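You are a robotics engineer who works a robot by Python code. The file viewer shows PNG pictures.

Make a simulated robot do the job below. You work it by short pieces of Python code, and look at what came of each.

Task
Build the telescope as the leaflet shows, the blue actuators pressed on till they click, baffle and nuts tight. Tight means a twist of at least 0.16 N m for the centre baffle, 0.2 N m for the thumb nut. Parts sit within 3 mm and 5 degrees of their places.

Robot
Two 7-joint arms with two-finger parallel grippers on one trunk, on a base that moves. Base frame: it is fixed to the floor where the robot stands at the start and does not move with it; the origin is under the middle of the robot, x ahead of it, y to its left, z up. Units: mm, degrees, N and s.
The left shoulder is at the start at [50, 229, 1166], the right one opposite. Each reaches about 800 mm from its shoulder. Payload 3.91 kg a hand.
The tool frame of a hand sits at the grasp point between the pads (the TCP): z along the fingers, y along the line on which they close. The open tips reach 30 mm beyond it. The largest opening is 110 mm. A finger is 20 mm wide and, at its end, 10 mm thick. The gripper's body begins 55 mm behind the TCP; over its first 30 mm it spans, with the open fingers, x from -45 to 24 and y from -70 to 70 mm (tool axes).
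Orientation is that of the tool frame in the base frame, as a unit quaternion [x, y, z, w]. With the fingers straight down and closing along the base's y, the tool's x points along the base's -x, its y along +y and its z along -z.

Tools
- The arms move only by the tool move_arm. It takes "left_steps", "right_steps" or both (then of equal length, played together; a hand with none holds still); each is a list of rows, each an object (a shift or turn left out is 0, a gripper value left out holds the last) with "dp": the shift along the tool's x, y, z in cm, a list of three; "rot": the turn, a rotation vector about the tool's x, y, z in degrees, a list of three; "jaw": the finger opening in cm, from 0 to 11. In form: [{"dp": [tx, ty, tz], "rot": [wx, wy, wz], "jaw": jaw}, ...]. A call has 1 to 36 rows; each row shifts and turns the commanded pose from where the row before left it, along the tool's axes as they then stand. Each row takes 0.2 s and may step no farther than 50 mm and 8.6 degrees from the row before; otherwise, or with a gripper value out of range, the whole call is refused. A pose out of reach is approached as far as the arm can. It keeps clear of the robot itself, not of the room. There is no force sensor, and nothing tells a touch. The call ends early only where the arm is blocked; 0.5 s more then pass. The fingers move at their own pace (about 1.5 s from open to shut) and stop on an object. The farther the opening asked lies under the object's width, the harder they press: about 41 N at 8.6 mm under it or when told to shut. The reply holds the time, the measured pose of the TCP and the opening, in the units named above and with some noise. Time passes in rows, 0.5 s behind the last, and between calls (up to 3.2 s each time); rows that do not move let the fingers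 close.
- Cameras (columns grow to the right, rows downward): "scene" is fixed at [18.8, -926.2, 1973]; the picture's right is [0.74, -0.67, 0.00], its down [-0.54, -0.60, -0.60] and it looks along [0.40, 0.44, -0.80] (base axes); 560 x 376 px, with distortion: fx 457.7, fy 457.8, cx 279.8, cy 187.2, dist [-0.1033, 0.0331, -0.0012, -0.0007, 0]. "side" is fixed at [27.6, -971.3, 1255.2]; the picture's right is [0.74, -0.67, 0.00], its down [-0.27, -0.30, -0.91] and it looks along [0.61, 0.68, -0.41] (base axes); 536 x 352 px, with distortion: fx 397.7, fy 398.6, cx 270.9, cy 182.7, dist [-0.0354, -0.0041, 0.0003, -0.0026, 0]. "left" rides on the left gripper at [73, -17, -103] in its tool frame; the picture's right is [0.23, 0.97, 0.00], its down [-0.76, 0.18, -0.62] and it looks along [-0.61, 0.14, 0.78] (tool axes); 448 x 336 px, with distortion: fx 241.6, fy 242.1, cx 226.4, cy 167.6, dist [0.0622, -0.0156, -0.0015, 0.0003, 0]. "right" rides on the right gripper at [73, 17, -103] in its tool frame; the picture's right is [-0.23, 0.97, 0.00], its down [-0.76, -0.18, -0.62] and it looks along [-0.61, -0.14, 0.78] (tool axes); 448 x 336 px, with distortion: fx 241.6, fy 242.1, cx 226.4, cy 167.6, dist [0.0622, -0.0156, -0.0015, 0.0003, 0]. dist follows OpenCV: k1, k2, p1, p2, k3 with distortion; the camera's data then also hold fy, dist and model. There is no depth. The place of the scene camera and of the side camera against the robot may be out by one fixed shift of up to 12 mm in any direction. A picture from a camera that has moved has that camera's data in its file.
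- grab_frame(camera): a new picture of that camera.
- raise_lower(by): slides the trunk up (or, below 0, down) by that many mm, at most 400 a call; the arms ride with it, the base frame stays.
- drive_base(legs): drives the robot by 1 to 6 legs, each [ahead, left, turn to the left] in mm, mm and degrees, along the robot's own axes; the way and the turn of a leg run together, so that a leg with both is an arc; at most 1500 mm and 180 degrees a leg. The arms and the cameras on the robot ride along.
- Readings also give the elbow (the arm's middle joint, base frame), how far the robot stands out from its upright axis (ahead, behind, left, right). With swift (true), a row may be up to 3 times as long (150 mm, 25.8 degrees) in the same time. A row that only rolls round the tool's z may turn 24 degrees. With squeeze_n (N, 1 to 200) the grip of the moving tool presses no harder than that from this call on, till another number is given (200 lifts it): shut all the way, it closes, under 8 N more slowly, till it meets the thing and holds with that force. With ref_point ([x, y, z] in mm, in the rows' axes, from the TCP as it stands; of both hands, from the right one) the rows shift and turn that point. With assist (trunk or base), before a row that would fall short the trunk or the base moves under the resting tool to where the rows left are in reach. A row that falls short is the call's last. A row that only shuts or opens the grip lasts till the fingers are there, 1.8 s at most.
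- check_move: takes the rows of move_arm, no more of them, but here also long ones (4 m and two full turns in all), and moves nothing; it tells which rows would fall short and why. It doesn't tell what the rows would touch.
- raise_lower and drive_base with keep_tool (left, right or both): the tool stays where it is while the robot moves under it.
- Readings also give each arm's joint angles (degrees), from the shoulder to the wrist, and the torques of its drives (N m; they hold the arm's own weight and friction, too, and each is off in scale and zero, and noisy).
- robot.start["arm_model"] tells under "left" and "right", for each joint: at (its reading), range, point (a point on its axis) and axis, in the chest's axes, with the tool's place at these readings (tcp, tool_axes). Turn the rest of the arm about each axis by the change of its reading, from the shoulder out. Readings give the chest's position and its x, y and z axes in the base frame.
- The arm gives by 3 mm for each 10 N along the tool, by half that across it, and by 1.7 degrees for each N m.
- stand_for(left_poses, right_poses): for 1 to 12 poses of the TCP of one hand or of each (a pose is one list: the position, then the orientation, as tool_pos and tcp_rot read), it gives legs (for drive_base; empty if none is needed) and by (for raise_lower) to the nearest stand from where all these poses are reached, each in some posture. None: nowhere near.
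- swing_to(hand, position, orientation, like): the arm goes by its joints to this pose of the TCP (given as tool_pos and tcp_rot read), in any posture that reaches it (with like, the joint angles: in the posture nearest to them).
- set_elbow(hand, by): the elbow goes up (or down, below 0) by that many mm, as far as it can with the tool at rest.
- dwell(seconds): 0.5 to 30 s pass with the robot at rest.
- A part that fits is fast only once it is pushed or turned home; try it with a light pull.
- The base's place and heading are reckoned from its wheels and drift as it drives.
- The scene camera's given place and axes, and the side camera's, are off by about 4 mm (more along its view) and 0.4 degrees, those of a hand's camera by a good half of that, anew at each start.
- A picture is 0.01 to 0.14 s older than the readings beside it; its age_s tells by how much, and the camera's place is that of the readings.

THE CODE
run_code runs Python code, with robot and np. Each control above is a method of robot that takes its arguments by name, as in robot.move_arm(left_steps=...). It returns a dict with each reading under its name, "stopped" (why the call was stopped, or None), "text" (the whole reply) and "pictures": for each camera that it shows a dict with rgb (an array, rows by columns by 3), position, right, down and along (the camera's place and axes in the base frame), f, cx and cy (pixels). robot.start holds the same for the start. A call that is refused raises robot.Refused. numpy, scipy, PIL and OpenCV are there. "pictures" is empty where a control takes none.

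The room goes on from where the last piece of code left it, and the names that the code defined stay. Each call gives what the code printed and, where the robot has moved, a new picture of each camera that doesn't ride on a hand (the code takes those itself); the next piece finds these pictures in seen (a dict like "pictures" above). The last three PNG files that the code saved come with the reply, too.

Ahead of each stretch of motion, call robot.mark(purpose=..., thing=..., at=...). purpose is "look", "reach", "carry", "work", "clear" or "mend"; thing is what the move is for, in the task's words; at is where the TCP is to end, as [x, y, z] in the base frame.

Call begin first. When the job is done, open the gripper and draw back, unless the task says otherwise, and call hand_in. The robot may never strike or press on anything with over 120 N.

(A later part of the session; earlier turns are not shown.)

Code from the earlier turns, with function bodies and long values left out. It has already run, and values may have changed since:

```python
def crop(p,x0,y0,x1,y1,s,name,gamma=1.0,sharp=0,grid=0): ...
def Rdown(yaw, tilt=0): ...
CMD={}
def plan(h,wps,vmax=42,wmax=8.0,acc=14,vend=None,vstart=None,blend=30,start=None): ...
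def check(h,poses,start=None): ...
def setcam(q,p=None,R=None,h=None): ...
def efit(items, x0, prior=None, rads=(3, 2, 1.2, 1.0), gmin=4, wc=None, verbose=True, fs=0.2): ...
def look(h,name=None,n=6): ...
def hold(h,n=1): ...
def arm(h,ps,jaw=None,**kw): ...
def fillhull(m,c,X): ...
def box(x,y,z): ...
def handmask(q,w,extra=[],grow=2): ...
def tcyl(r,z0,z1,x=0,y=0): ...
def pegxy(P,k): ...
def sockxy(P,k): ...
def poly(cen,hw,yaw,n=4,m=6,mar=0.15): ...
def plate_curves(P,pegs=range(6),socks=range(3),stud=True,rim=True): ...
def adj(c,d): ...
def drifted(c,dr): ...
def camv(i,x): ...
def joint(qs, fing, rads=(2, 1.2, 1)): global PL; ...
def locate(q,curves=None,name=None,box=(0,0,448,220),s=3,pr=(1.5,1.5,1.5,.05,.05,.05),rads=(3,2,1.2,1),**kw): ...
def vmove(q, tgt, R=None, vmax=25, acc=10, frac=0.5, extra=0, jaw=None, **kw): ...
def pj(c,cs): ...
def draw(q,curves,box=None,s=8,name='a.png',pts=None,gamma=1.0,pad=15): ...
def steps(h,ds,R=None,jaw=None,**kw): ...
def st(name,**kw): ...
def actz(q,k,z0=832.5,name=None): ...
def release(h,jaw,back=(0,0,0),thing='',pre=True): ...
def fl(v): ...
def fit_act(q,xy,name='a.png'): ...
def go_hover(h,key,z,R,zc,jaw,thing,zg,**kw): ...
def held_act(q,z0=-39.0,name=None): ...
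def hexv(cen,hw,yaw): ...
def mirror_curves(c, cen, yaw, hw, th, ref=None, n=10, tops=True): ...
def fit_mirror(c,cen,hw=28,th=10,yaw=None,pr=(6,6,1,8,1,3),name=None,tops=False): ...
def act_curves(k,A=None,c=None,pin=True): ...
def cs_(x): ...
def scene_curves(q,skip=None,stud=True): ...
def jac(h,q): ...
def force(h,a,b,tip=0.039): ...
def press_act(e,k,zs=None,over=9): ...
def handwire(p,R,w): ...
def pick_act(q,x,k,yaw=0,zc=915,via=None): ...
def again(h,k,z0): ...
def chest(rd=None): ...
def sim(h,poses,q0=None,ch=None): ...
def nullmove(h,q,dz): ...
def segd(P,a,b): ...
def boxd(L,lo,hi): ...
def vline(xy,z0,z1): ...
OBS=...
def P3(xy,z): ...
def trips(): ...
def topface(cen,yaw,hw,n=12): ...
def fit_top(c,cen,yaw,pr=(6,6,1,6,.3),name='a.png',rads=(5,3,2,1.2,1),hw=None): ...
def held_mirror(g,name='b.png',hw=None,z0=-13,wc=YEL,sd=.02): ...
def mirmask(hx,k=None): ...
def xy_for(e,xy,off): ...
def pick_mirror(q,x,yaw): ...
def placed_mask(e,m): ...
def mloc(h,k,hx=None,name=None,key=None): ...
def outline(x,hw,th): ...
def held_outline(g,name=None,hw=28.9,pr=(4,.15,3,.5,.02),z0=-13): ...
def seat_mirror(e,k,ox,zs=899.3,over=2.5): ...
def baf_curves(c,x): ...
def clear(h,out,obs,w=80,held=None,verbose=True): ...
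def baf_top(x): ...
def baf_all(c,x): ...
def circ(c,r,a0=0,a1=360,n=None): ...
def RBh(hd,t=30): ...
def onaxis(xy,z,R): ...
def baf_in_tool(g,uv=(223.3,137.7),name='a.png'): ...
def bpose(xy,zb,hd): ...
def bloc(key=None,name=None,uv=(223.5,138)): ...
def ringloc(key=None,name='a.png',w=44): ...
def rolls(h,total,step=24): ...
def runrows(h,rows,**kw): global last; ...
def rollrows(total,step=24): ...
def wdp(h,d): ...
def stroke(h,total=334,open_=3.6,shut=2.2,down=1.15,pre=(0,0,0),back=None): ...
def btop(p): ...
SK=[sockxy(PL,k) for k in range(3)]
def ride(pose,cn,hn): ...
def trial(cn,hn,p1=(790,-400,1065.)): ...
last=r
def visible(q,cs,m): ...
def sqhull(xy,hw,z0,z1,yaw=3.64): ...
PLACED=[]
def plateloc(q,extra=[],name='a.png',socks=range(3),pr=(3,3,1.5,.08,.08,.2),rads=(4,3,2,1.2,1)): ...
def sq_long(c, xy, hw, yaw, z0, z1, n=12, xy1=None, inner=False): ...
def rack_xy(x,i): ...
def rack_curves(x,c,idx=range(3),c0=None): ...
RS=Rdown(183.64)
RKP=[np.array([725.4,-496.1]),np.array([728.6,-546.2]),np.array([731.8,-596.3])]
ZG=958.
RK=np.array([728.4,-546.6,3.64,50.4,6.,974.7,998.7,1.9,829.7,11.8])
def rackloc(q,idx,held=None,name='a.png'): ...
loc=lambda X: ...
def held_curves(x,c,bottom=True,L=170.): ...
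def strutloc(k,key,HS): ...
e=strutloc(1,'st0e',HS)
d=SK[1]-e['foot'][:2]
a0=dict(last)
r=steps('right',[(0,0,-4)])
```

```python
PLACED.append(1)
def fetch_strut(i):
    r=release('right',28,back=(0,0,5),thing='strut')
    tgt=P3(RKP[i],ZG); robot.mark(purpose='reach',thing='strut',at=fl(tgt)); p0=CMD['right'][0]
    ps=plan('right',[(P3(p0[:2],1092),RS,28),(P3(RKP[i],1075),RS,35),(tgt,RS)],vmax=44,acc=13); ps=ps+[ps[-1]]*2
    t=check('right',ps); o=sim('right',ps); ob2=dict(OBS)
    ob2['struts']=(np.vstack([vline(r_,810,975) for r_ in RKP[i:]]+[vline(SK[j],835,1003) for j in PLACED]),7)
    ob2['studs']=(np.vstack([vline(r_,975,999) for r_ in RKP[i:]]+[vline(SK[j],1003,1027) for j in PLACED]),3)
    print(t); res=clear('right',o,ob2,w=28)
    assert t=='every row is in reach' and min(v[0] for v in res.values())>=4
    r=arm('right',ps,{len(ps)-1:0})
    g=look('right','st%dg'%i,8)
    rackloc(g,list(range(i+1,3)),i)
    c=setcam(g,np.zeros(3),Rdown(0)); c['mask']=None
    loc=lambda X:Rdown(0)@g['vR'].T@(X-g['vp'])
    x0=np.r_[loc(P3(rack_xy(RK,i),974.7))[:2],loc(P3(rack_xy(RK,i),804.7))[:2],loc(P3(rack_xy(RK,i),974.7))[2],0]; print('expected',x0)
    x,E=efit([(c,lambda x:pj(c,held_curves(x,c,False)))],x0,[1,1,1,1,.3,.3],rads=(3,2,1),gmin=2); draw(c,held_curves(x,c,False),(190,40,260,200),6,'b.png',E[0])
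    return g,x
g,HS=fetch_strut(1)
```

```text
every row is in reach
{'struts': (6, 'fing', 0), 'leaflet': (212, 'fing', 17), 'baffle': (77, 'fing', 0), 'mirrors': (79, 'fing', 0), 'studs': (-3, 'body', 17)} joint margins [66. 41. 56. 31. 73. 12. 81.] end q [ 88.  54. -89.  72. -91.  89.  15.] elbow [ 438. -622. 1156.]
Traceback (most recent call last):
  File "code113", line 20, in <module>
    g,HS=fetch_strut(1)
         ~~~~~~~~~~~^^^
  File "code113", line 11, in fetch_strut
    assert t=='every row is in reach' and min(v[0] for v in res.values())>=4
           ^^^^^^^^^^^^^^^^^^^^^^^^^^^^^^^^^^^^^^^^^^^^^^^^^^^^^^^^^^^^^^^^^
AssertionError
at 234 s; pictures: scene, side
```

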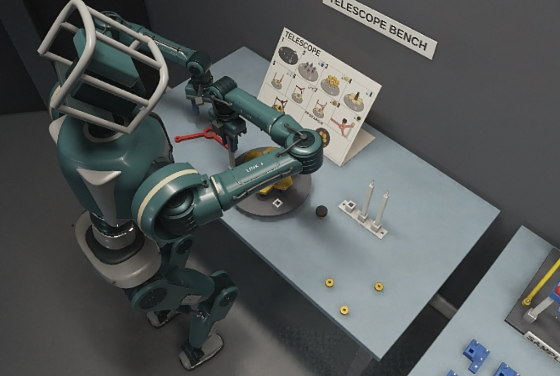

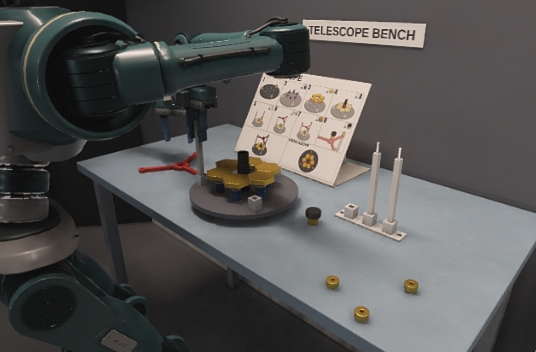

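```python
def fetch_strut(i):
    tgt=P3(RKP[i],ZG); robot.mark(purpose='reach',thing='strut',at=fl(tgt)); p0=CMD['right'][0]
    ps=plan('right',[(P3(p0[:2],1092),RS,28),(P3(RKP[i],1075),RS,35),(tgt,RS)],vmax=44,acc=13); ps=ps+[ps[-1]]*2
    t=check('right',ps); o=sim('right',ps); ob2=dict(OBS)
    ob2['struts']=(np.vstack([vline(r_,810,975) for r_ in RKP[i:]]+[vline(SK[j],835,1003) for j in PLACED]),7)
    ob2['studs']=(np.vstack([vline(r_,975,994) for r_ in RKP[i:]]+[vline(SK[j],1003,1020) for j in PLACED]),0)
    print(t); res=clear('right',o,ob2,w=28); print(np.round([p for p,R in ps]))
    assert t=='every row is in reach' and min(v[0] for v in res.values())>=1
    r=arm('right',ps,{len(ps)-1:0})
    g=look('right','st%dg'%i,8)
    rackloc(g,list(range(i+1,3)),i)
    c=setcam(g,np.zeros(3),Rdown(0)); c['mask']=None
    loc=lambda X:Rdown(0)@g['vR'].T@(X-g['vp'])
    x0=np.r_[loc(P3(rack_xy(RK,i),974.7))[:2],loc(P3(rack_xy(RK,i),804.7))[:2],loc(P3(rack_xy(RK,i),974.7))[2],0]; print('expected',x0)
    x,E=efit([(c,lambda x:pj(c,held_curves(x,c,False)))],x0,[1,1,1,1,.3,.3],rads=(3,2,1),gmin=2); draw(c,held_curves(x,c,False),(190,40,260,200),6,'b.png',E[0])
    return g,x
g,HS=fetch_strut(1)
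```

```text
every row is in reach
{'struts': (6, 'fing', 0), 'leaflet': (212, 'fing', 17), 'baffle': (77, 'fing', 0), 'mirrors': (79, 'fing', 0), 'studs': (2, 'body', 17)} joint margins [66. 41. 56. 31. 73. 12. 81.] end q [ 88.  54. -89.  72. -91.  89.  15.] elbow [ 438. -622. 1156.]
[[ 534. -159.  997.]
 [ 534. -159. 1022.]
 [ 534. -159. 1059.]
 [ 543. -178. 1091.]
 [ 563. -216. 1089.]
 [ 582. -254. 1088.]
 [ 601. -293. 1086.]
 [ 620. -331. 1084.]
 [ 640. -369. 1083.]
 [ 659. -407. 1081.]
 [ 678. -446. 1079.]
 [ 697. -484. 1078.]
 [ 716. -522. 1076.]
 [ 728. -546. 1047.]
 [ 729. -546. 1012.]
 [ 729. -546.  985.]
 [ 729. -546.  967.]
 [ 729. -546.  958.]
 [ 729. -546.  958.]
 [ 729. -546.  958.]]
  right t 238.3 tcp [ 727.  -546.3  955.6] err [-1.6 -0.1 -2.4] ypr [-176.45    0.11   -0.23] w 10.9 q [86.6, 54.2, -88.2, 72.5, -91.4, 88.6, 14.9] elbow [438.8, -624.6, 1154.8] chest 1167.4 
fit [ 0.17 -1.63  0.67 -0.04 -0.03 -0.04] sd [0.2  0.15 0.14 0.04 0.05 0.04] n 97 med 0.13
visual tcp [ 727.68 -547.57  956.34] [-176.43    0.22   -0.03] cmd-visual [0.92 1.37 1.66]
expected [-0.7  -0.93 -1.36 -0.84 18.36  0.  ]
fit [-0.92  0.12 -1.28 -0.96 18.36 -0.23] sd [0.22 0.15 0.56 0.16 0.29 0.25] n 43 med 0.11
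at 238 s; pictures: scene, side, a.png, b.png
```

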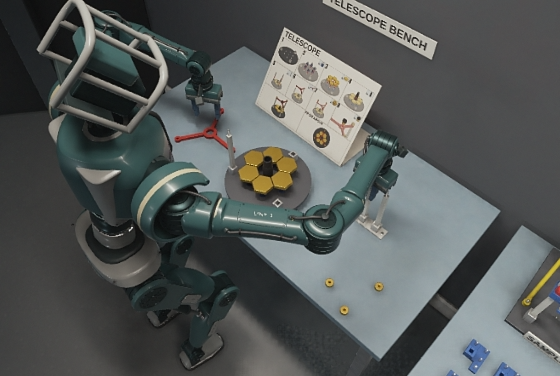

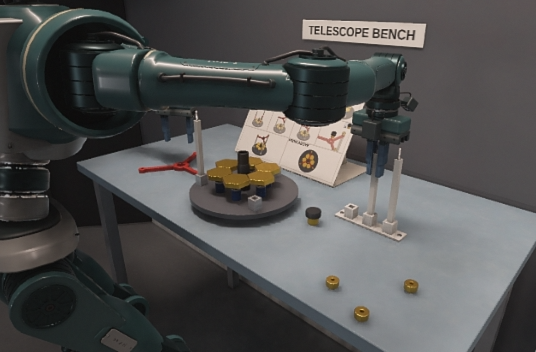

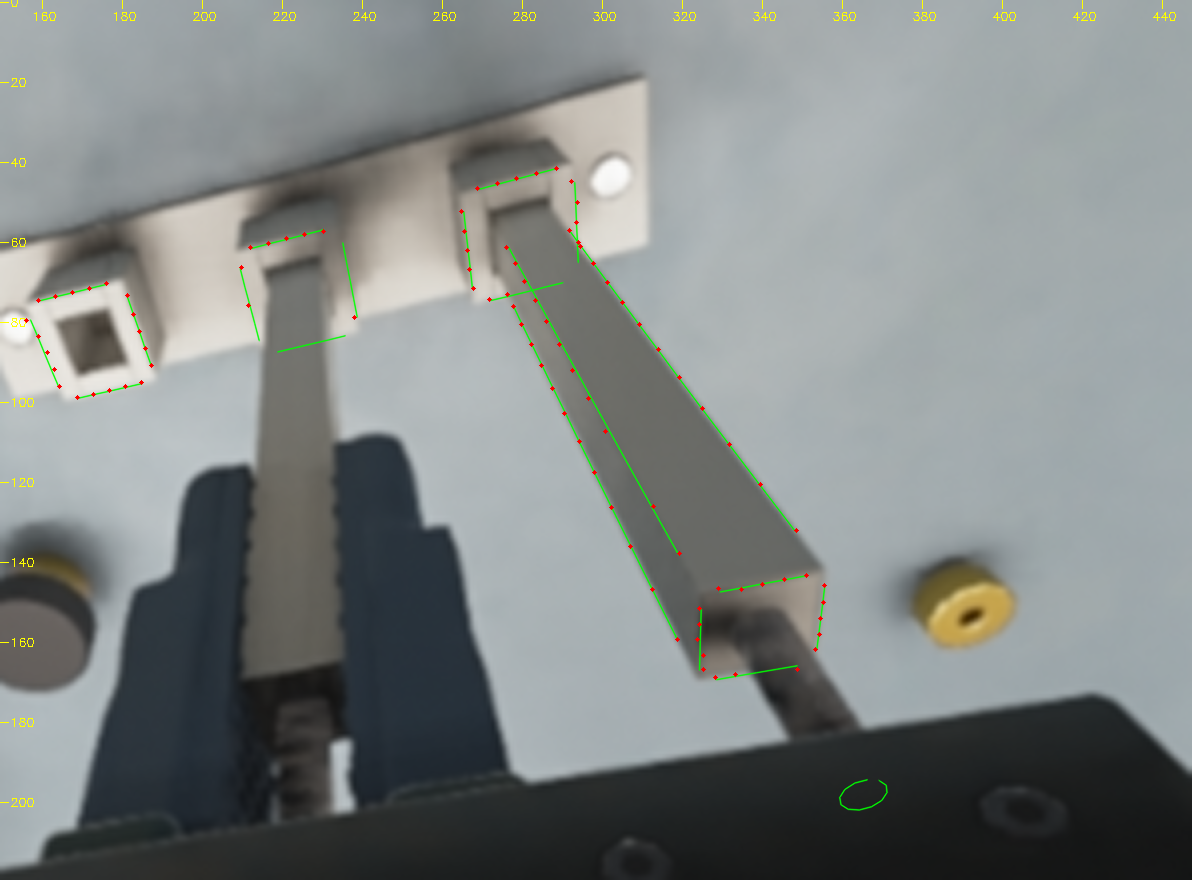

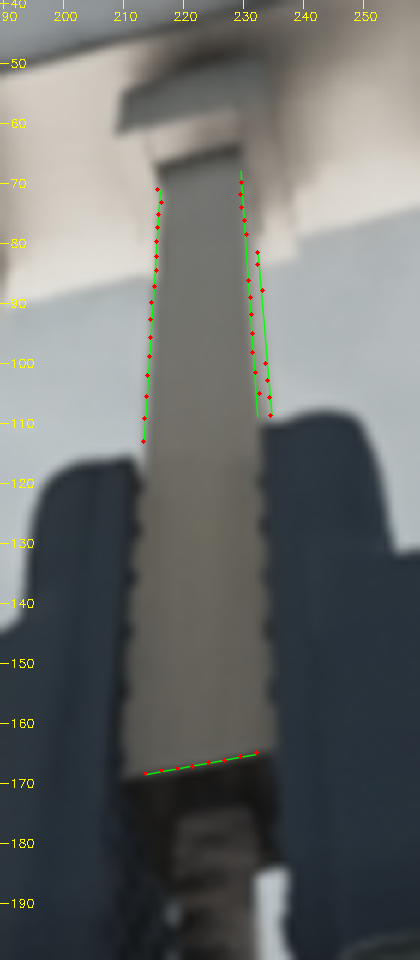

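```python
def carry_strut(k,i,HS,off=(0,0)):
    tgt=P3(SK[k]-np.array(off),860.9+170-HS[4]+8); robot.mark(purpose='carry',thing='strut',at=fl(P3(SK[k],833.2+170-HS[4]))); p0=CMD['right'][0]
    ps=plan('right',[(P3(p0[:2],1065),RS,50),(P3(tgt[:2],1075),RS,28),(tgt,RS)],vmax=42,acc=12,vend=4)
    t=check('right',ps); o=sim('right',ps); ob2=dict(OBS)
    ob2['struts']=(np.vstack([vline(r_,810,999) for r_ in RKP[i+1:]]+[vline(SK[j],835,1027) for j in PLACED]),7)
    print(t); res=clear('right',o,ob2,w=12,held=((-7,-7,-42),(7,7,153)))
    assert t=='every row is in reach' and min(v[0] for v in res.values())>=5
    r=arm('right',ps); return strutloc(k,'st%de'%i,HS)
e=carry_strut(0,1,HS,(0.6,0))
```

```text
every row is in reach
{'struts': (17, 'body', 0), 'leaflet': (121, 'held', 13), 'baffle': (92, 'held', 10), 'mirrors': (14, 'held', 13)} joint margins [ 72.  46.  59.  63.  73.  14. 119.] end q [ 93.  23. -87.  79. -88.  95.  53.] elbow [ 532. -484. 1184.]
  right t 241.7 tcp [ 714.4 -245.6 1018.1] err [ 0.25  0.67 -2.44] ypr [-176.45    0.11   -0.23] w 10.8 q [94.3, 22.7, -88.4, 78.6, -86.6, 94.0, 52.7] elbow [530.4, -482.0, 1184.8] chest 1163.0 
fit [-0.6   0.24  0.19 -0.04 -0.06  0.16] sd [0.19 0.22 0.2  0.03 0.05 0.04] n 189 med 0.13
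visual tcp [ 714.8  -245.33 1018.57] [-176.23    0.12    0.02] cmd-visual [-0.64 -0.94  1.96]
fit [-0.92 -0.11 -2.1  -0.14 18.32 -0.24] sd [0.2  0.13 0.12 0.1  0.26 0.24] n 57 med 0.17
foot [ 716.58 -245.12  866.9 ] top [ 715.74 -245.16 1036.9 ] socket-foot [-1.83 -1.15] socket-top [-0.99 -1.11] gap 5.995754266994481
at 242 s; pictures: scene, side, a.png, b.png, c.png
```

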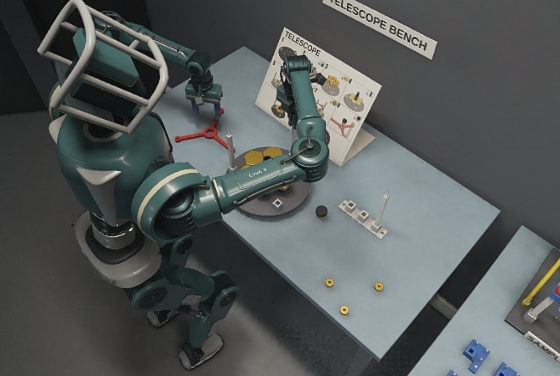

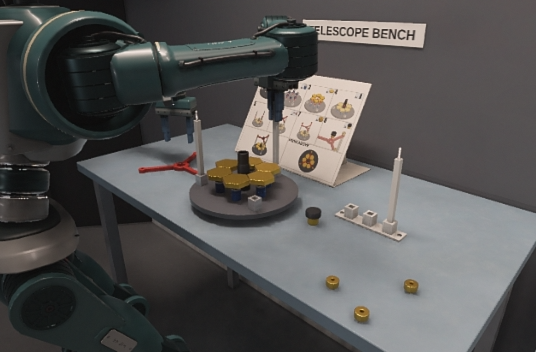

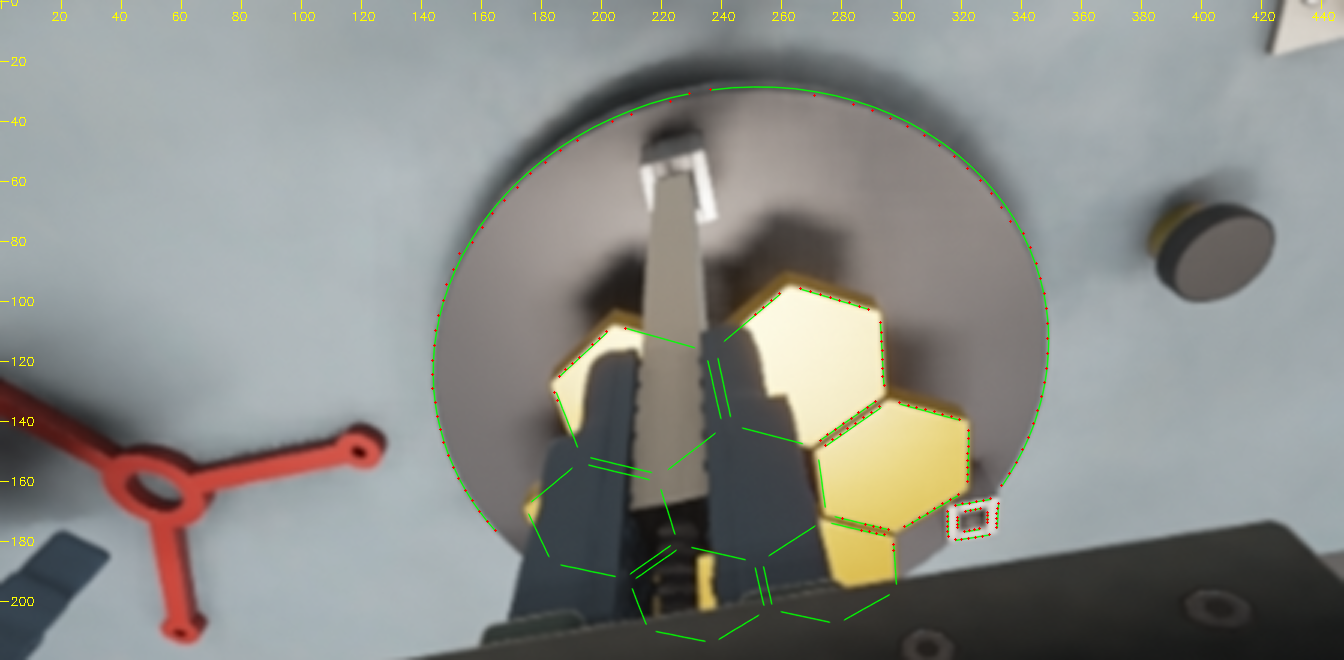

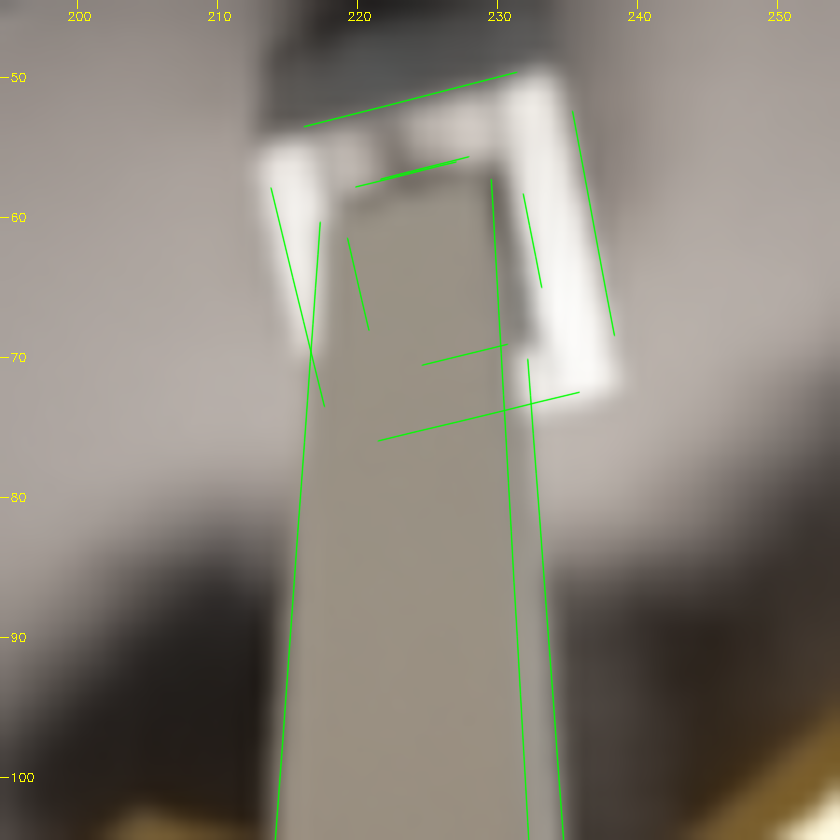

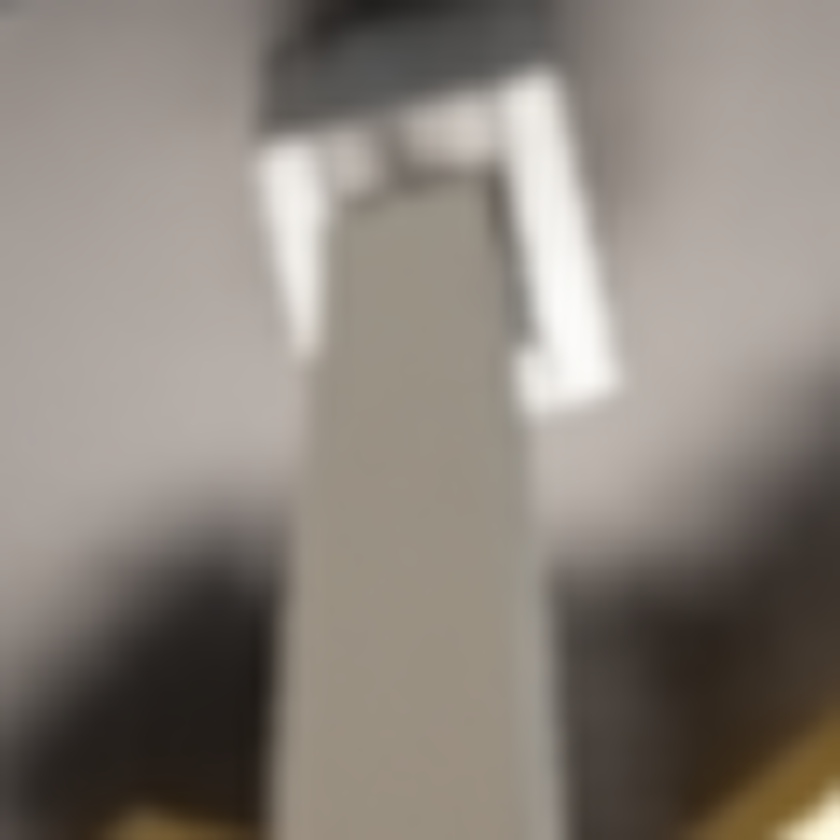

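```python
d=np.array([-1.6,-1.0]); a0=dict(last)
r=steps('right',[np.r_[d*0.85,-1.5],np.r_[d*0.15,-2.5],(0,0,-3),(0,0,-3),(0,0,-3)])
print(force('right',a0,r,0.15))
e2=look('right','st1i',6); plateloc(e2,[tcyl(10,-45,156)],name=None,pr=(2,2,2,.08,.08,.1),rads=(3,2,1.2,1)); print('descent',e['vp'][2]-e2['vp'][2]); crop(e2,195,45,255,180,6,'c.png')
```

```text
right t 243.0 tcp [ 713.1 -247.1 1006.4] err [ 0.55  0.17 -1.14] ypr [-176.44    0.1    -0.35] w 10.8 q [93.2, 23.3, -88.8, 79.6, -87.2, 92.9, 53.0] elbow [532.7, -486.0, 1182.1] chest 1163.0 
(array([-0.21, -0.01,  0.23]), array([ 0.08, -0.21,  0.  ,  0.  , -0.07,  0.18,  0.  ]))
fit [-0.34 -0.73  2.12 -0.16 -0.24 -0.22] sd [0.26 0.32 0.22 0.04 0.06 0.05] n 173 med 0.23
visual tcp [ 713.8  -247.13 1007.8 ] [-176.57    0.05   -0.06] cmd-visual [-1.24 -0.14 -0.26]
descent 10.776881514896331
at 243 s; pictures: scene, side, c.png
```

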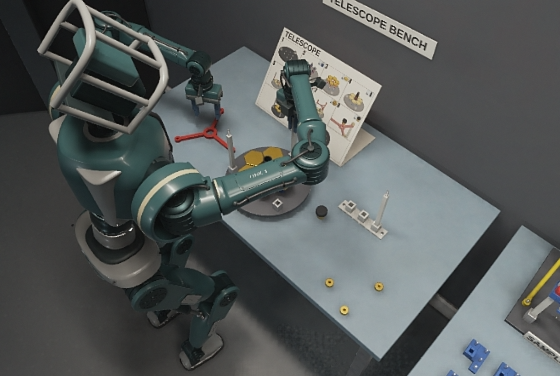

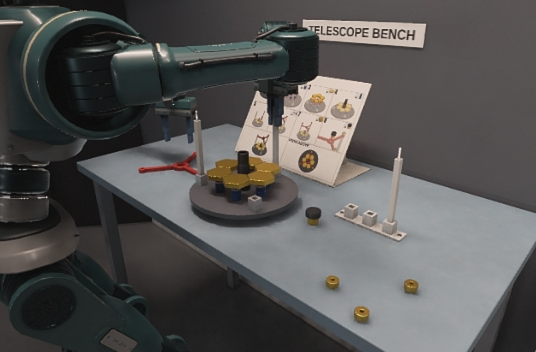

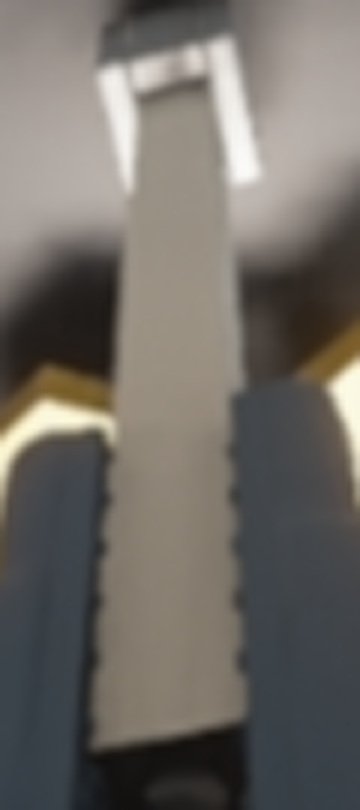

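```python
r=steps('right',[(0,0,-7),(0,0,-8),(0,0,-6),(0,0,-3.5),(0,0,-2)])
print(force('right',a0,r,0.15))
e3=strutloc(0,'st1s',e['hs'])
```

```text
right t 244.2 tcp [ 711.9 -246.1  984.5] err [-0.65  1.17  3.46] ypr [-176.33   -0.01   -0.23] w 10.8 q [91.1, 23.4, -89.8, 80.1, -88.9, 90.7, 53.3] elbow [532.4, -490.4, 1172.5] chest 1163.2 
(array([ 0.66,  0.86, -8.89]), array([-3.98, -0.69, -2.44, -0.35, -0.08, -0.06, -0.03]))
fit [ 0.47 -0.63  1.34 -0.15 -0.19 -0.15] sd [0.25 0.34 0.22 0.04 0.06 0.08] n 127 med 0.33
visual tcp [ 713.09 -246.64  985.62] [-176.49   -0.21    0.04] cmd-visual [-0.54 -0.63 -4.58]
fit [-0.89 -0.15 -2.92  0.13 18.3  -0.29] sd [0.2  0.14 0.12 0.11 0.26 0.25] n 53 med 0.18
foot [ 716.56 -246.65  833.93] top [ 713.9  -246.42 1003.92] socket-foot [-1.81  0.38] socket-top [0.85 0.15] gap -26.96787334067119
at 244 s; pictures: scene, side, a.png, b.png, c.png
```

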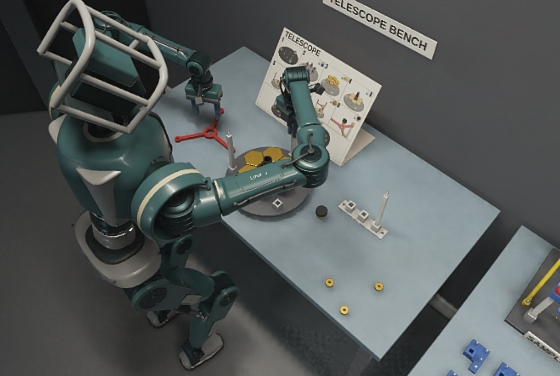

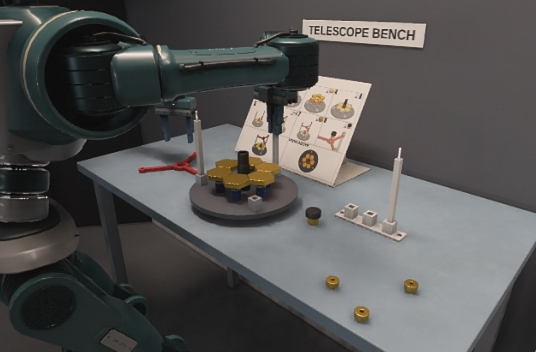

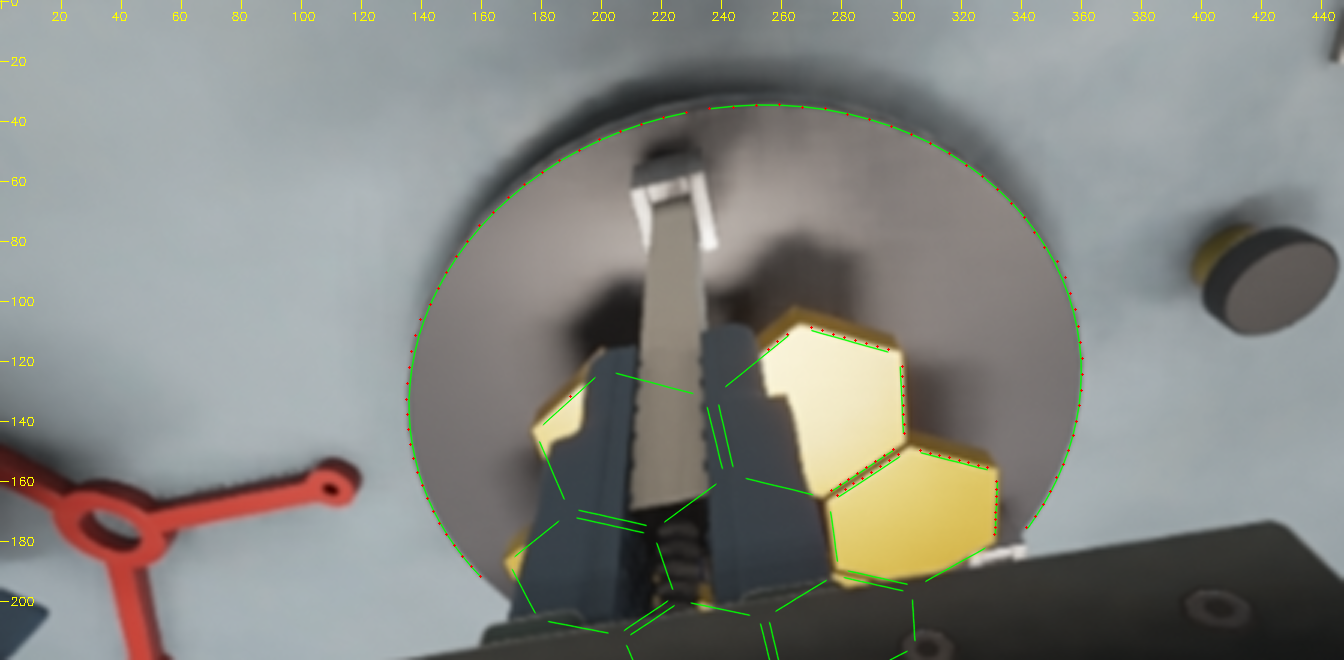

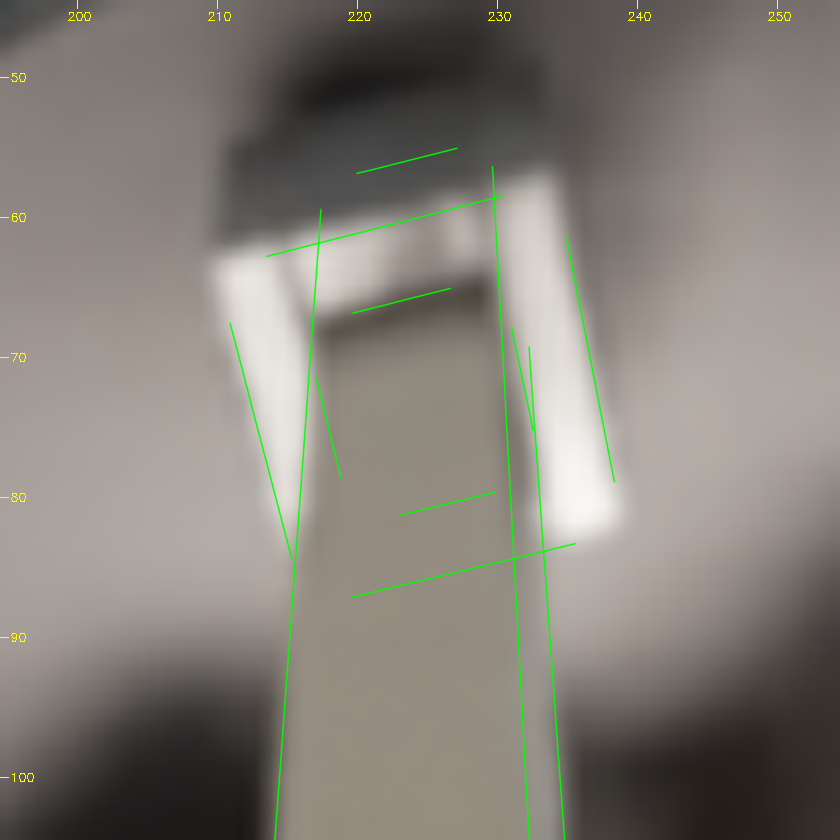

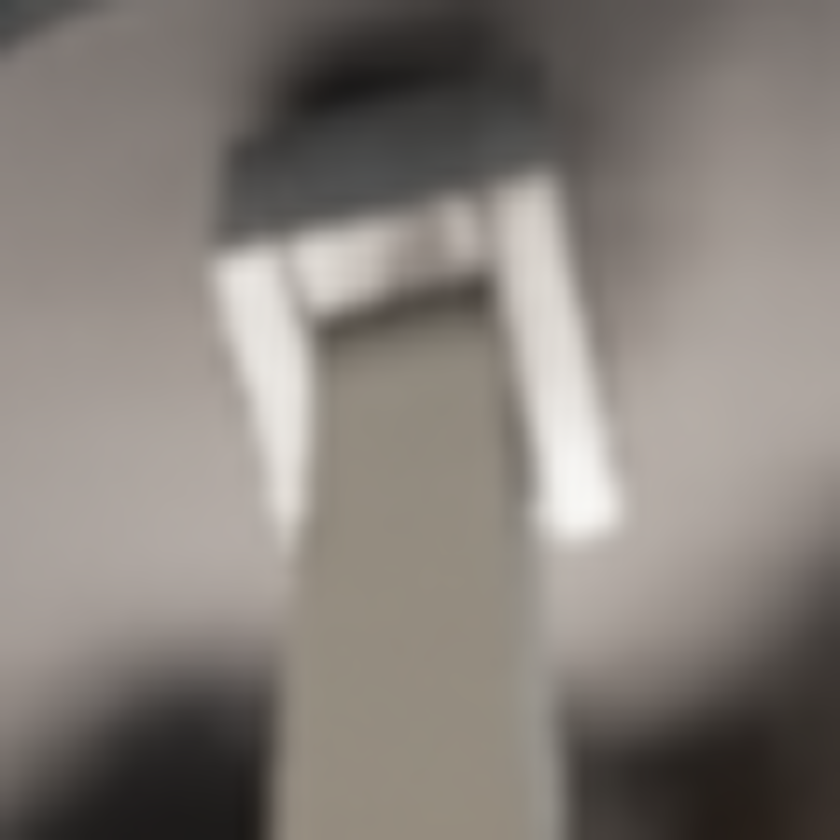

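```python
PLACED.append(0)
r=release('right',28,back=(0.5,0,4),thing='strut')
g,HS=fetch_strut(2)
```

```text
every row is in reach
{'struts': (6, 'fing', 0), 'leaflet': (149, 'cam', 0), 'baffle': (94, 'fing', 0), 'mirrors': (81, 'fing', 0), 'studs': (2, 'body', 15)} joint margins [ 69.  46.  57.  61.  74.  12. 119.] end q [ 88.  55. -90.  65. -90.  88.   6.] elbow [ 433. -626. 1157.]
[[ 713. -247.  998.]
 [ 713. -247. 1022.]
 [ 713. -247. 1060.]
 [ 714. -269. 1091.]
 [ 717. -312. 1089.]
 [ 719. -355. 1087.]
 [ 721. -398. 1085.]
 [ 723. -440. 1083.]
 [ 726. -483. 1081.]
 [ 728. -526. 1078.]
 [ 730. -569. 1076.]
 [ 732. -596. 1048.]
 [ 732. -596. 1012.]
 [ 732. -596.  985.]
 [ 732. -596.  967.]
 [ 732. -596.  958.]
 [ 732. -596.  958.]
 [ 732. -596.  958.]]
  right t 250.1 tcp [ 731.4 -594.9  958.6] err [-0.4  1.4  0.6] ypr [-176.45    0.11   -0.12] w 11.0 q [87.2, 55.3, -88.4, 64.9, -91.0, 88.9, 6.2] elbow [434.4, -625.6, 1155.8] chest 1162.9 
fit [-0.14 -1.77  0.7  -0.02  0.   -0.04] sd [0.34 0.34 0.44 0.08 0.08 0.05] n 48 med 0.07
visual tcp [ 731.85 -596.6   958.96] [-176.46    0.17    0.01] cmd-visual [-0.05  0.3  -0.96]
expected [ 0.32  0.28 -0.18  0.25 15.74  0.  ]
fit [ 0.36 -0.23 -0.69 -0.53 15.83 -0.08] sd [0.22 0.14 0.58 0.18 0.29 0.27] n 45 med 0.15
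at 250 s; pictures: scene, side, a.png, b.png
```

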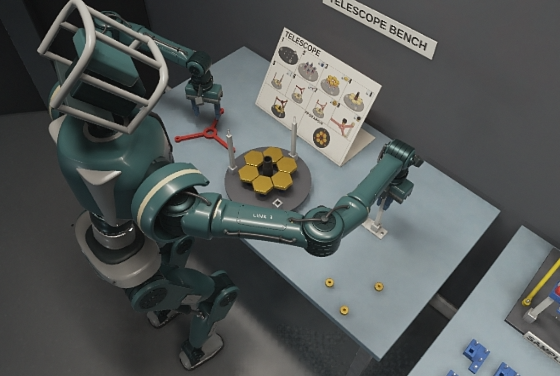

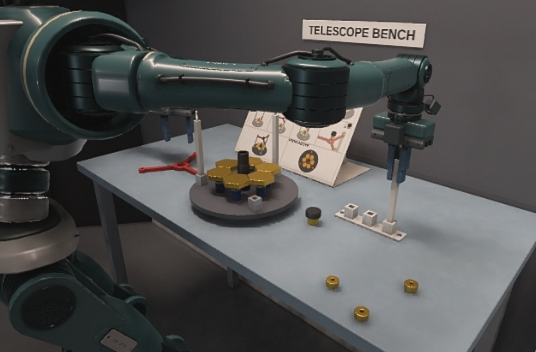

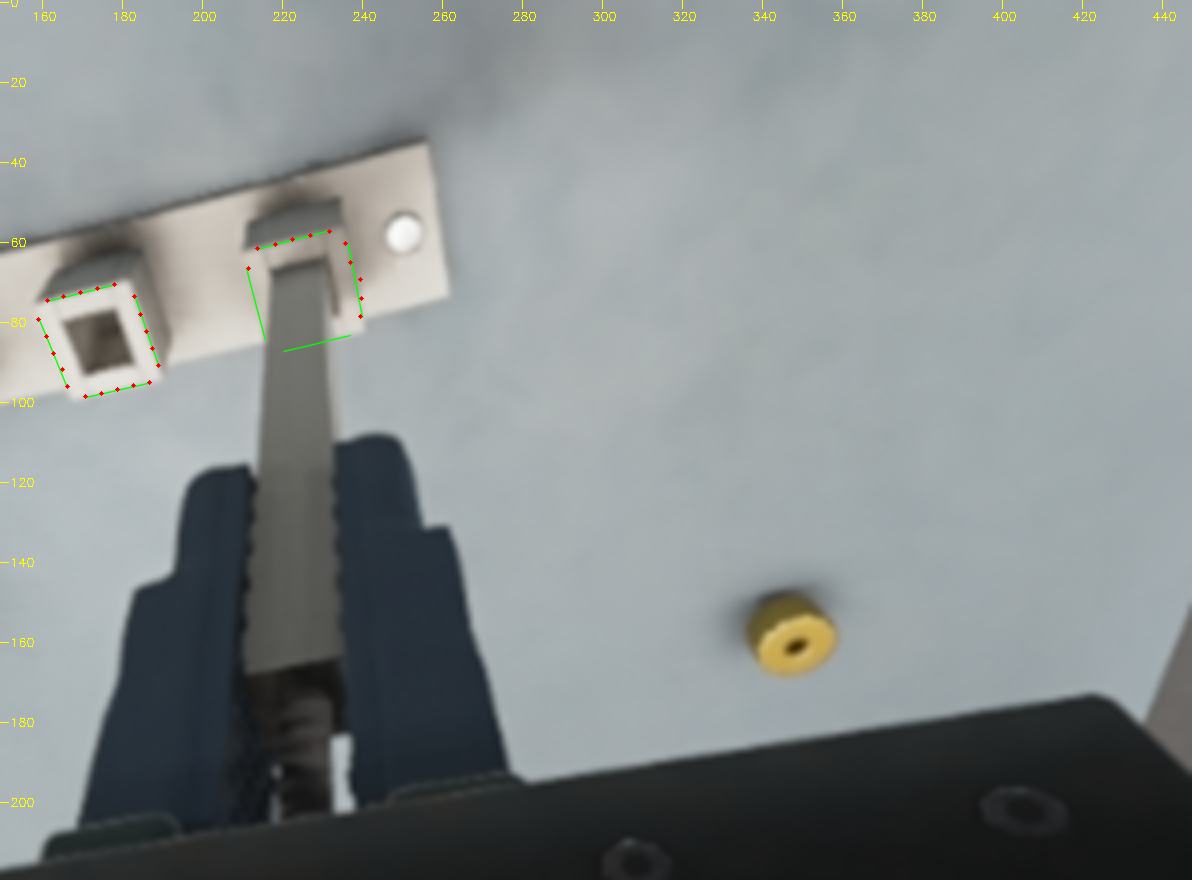

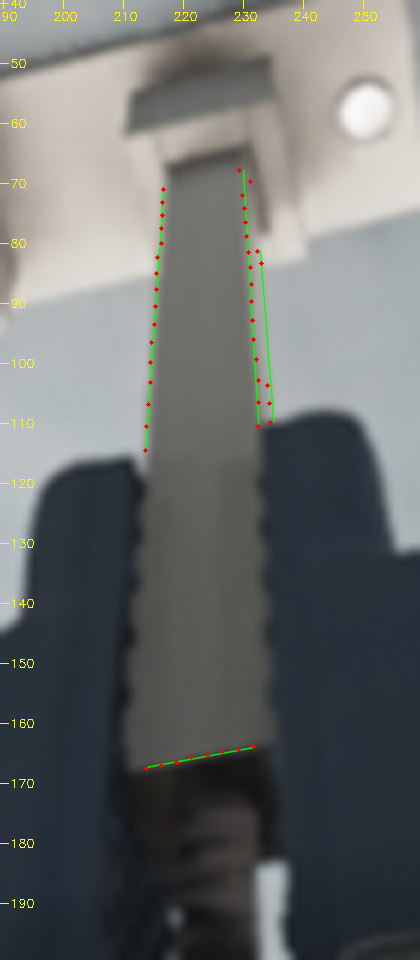

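```python
e=carry_strut(2,2,HS,(0.8,0.8))
```

```text
every row is in reach
{'struts': (148, 'body', 13), 'leaflet': (241, 'held', 5), 'baffle': (92, 'held', 13), 'mirrors': (14, 'held', 13)} joint margins [ 70.  78.  59.  18.  73.  12. 106.] end q [ 95.  57. -85. 126. -82.  96.  66.] elbow [ 426. -630. 1181.]
  right t 253.3 tcp [ 549.9 -355.4 1022.4] err [ 1.74  1.99 -0.67] ypr [-176.33    0.11   -0.23] w 11.0 q [95.7, 56.3, -86.2, 125.5, -82.3, 94.9, 66.3] elbow [428.5, -627.6, 1183.1] chest 1161.8 
fit [-0.63 -0.67 -0.13 -0.04  0.07 -0.42] sd [0.2  0.19 0.23 0.05 0.04 0.03] n 182 med 0.12
visual tcp [ 549.41 -355.73 1021.81] [-176.77    0.12   -0.22] cmd-visual [-1.24 -1.66  1.25]
fit [ 0.4  -0.27 -1.75 -0.02 15.73 -0.09] sd [0.2  0.14 0.1  0.11 0.26 0.26] n 56 med 0.14
foot [ 550.79 -355.05  867.54] top [ 549.03 -355.54 1037.55] socket-foot [-1.83 -1.54] socket-top [-0.07 -1.05] gap 6.642313451606469
at 253 s; pictures: scene, side, a.png, b.png, c.png
```

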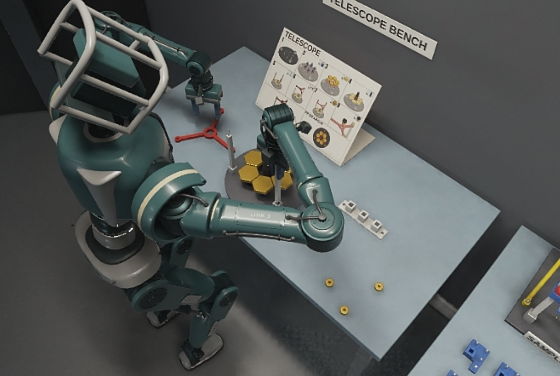

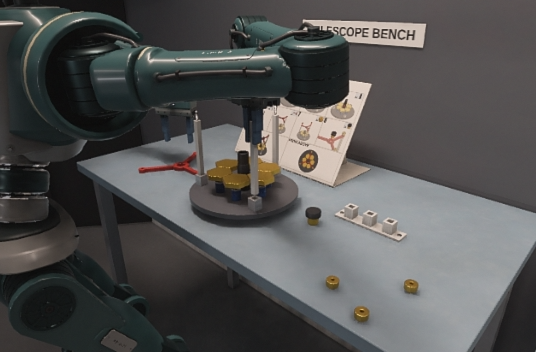

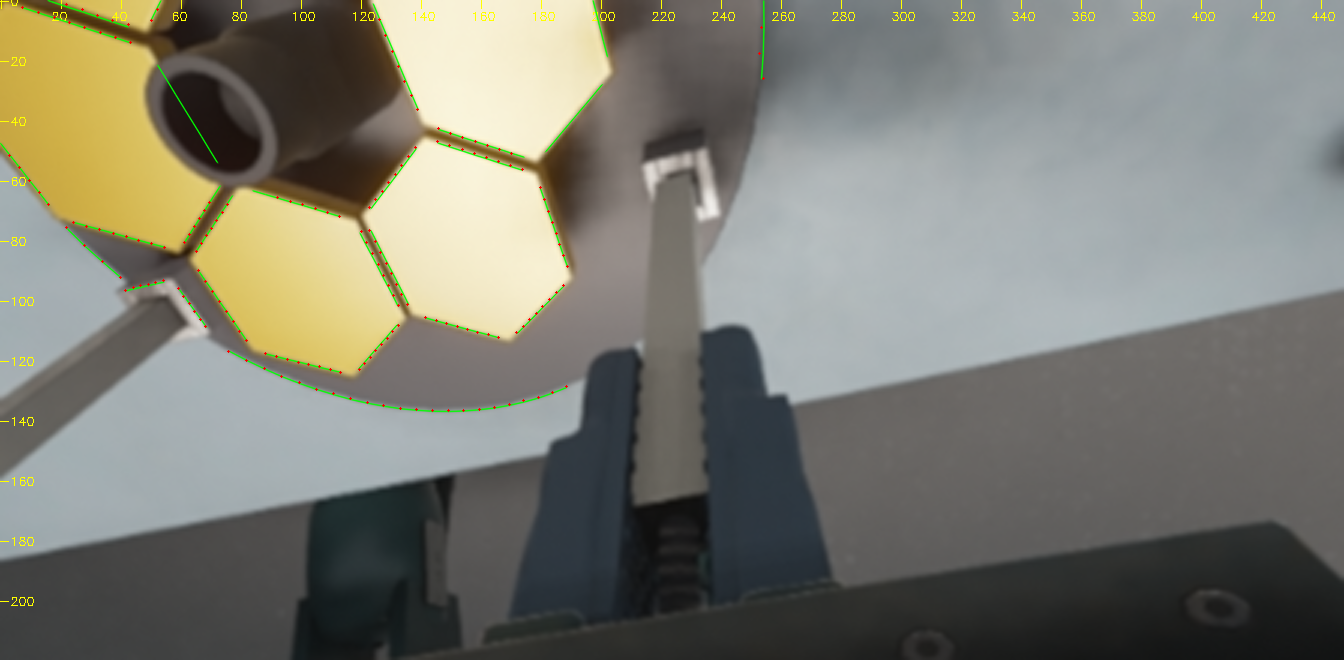

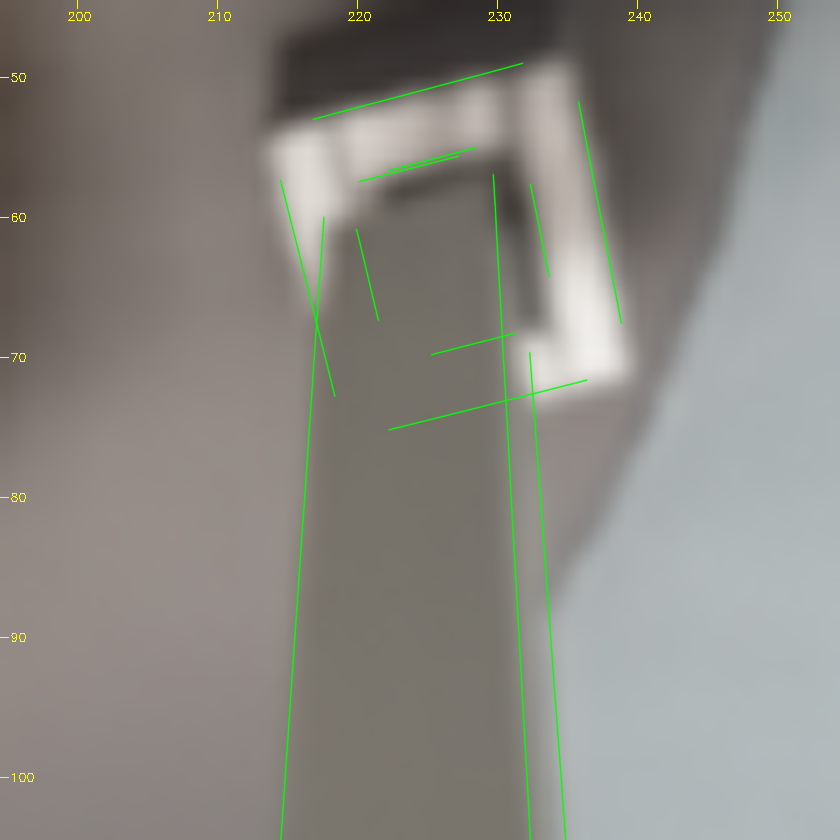

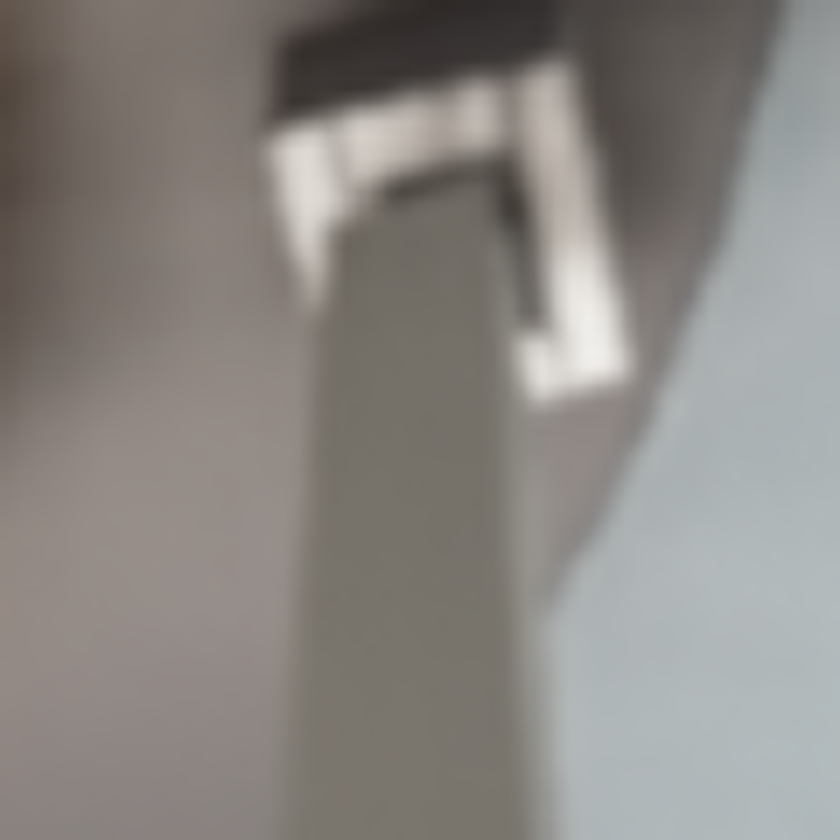

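```python
d=np.array([-0.8,-1.5]); a0=dict(last)
r=steps('right',[np.r_[d*0.85,-1.5],np.r_[d*0.15,-2.5],(0,0,-3),(0,0,-3),(0,0,-4)])
F=force('right',a0,r,0.15); print(F)
e2=look('right','st2i',6); plateloc(e2,[tcyl(10,-45,156)],name=None,pr=(2,2,2,.08,.08,.1),rads=(3,2,1.2,1)); de=e['vp'][2]-e2['vp'][2]; print('descent',de)
if de>11.5 and abs(F[0][2])<4:
    tot=e2['vp'][2]-(833.2+170-e['hs'][4])+4; print(tot)
    r=steps('right',[(0,0,-tot*f) for f in (.26,.31,.22,.13,.08)]); print(force('right',a0,r,0.15))
    e3=strutloc(2,'st2s',e['hs'])
```

```text
right t 254.7 tcp [ 548.5 -356.4 1008.3] err [ 1.14  2.49 -0.77] ypr [-176.33    0.23   -0.12] w 11.0 q [94.4, 56.9, -88.4, 126.1, -84.6, 92.7, 66.0] elbow [427.2, -632.1, 1179.6] chest 1165.7 
(array([0.26, 0.21, 0.51]), array([ 0.34, -0.45,  0.12, -0.25, -0.03,  0.14,  0.03]))
fit [-0.55 -1.64  0.35 -0.03  0.1  -0.44] sd [0.18 0.17 0.24 0.04 0.04 0.03] n 179 med 0.14
visual tcp [ 548.4  -357.61 1008.16] [-176.78    0.25   -0.29] cmd-visual [-1.04 -1.28  0.91]
descent 13.653355816243106
24.69116949682234
  right t 255.9 tcp [ 547.5 -356.8  985.8] err [0.14 2.09 1.42] ypr [-176.45    0.11   -0.23] w 11.0 q [91.6, 57.2, -89.9, 126.5, -88.2, 90.4, 66.0] elbow [425.4, -631.1, 1174.1] chest 1165.8 
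(array([ 0.97,  0.24, -7.39]), array([-2.02, -0.4 , -1.64, -0.3 , -0.33,  0.12, -0.01]))
fit [-0.09 -1.55  0.09  0.05  0.06 -0.45] sd [0.17 0.14 0.2  0.04 0.04 0.03] n 170 med 0.16
visual tcp [ 548.1  -357.61  985.91] [-176.84    0.18   -0.38] cmd-visual [-0.74 -1.28 -1.54]
fit [ 0.4  -0.23 -2.33  0.12 15.71 -0.07] sd [0.2  0.15 0.13 0.12 0.26 0.27] n 52 med 0.2
foot [ 549.88 -356.61  831.62] top [ 547.75 -357.5  1001.63] socket-foot [-0.92  0.02] socket-top [1.22 0.91] gap -29.27617057517989
at 256 s; pictures: scene, side, a.png, b.png, c.png
```

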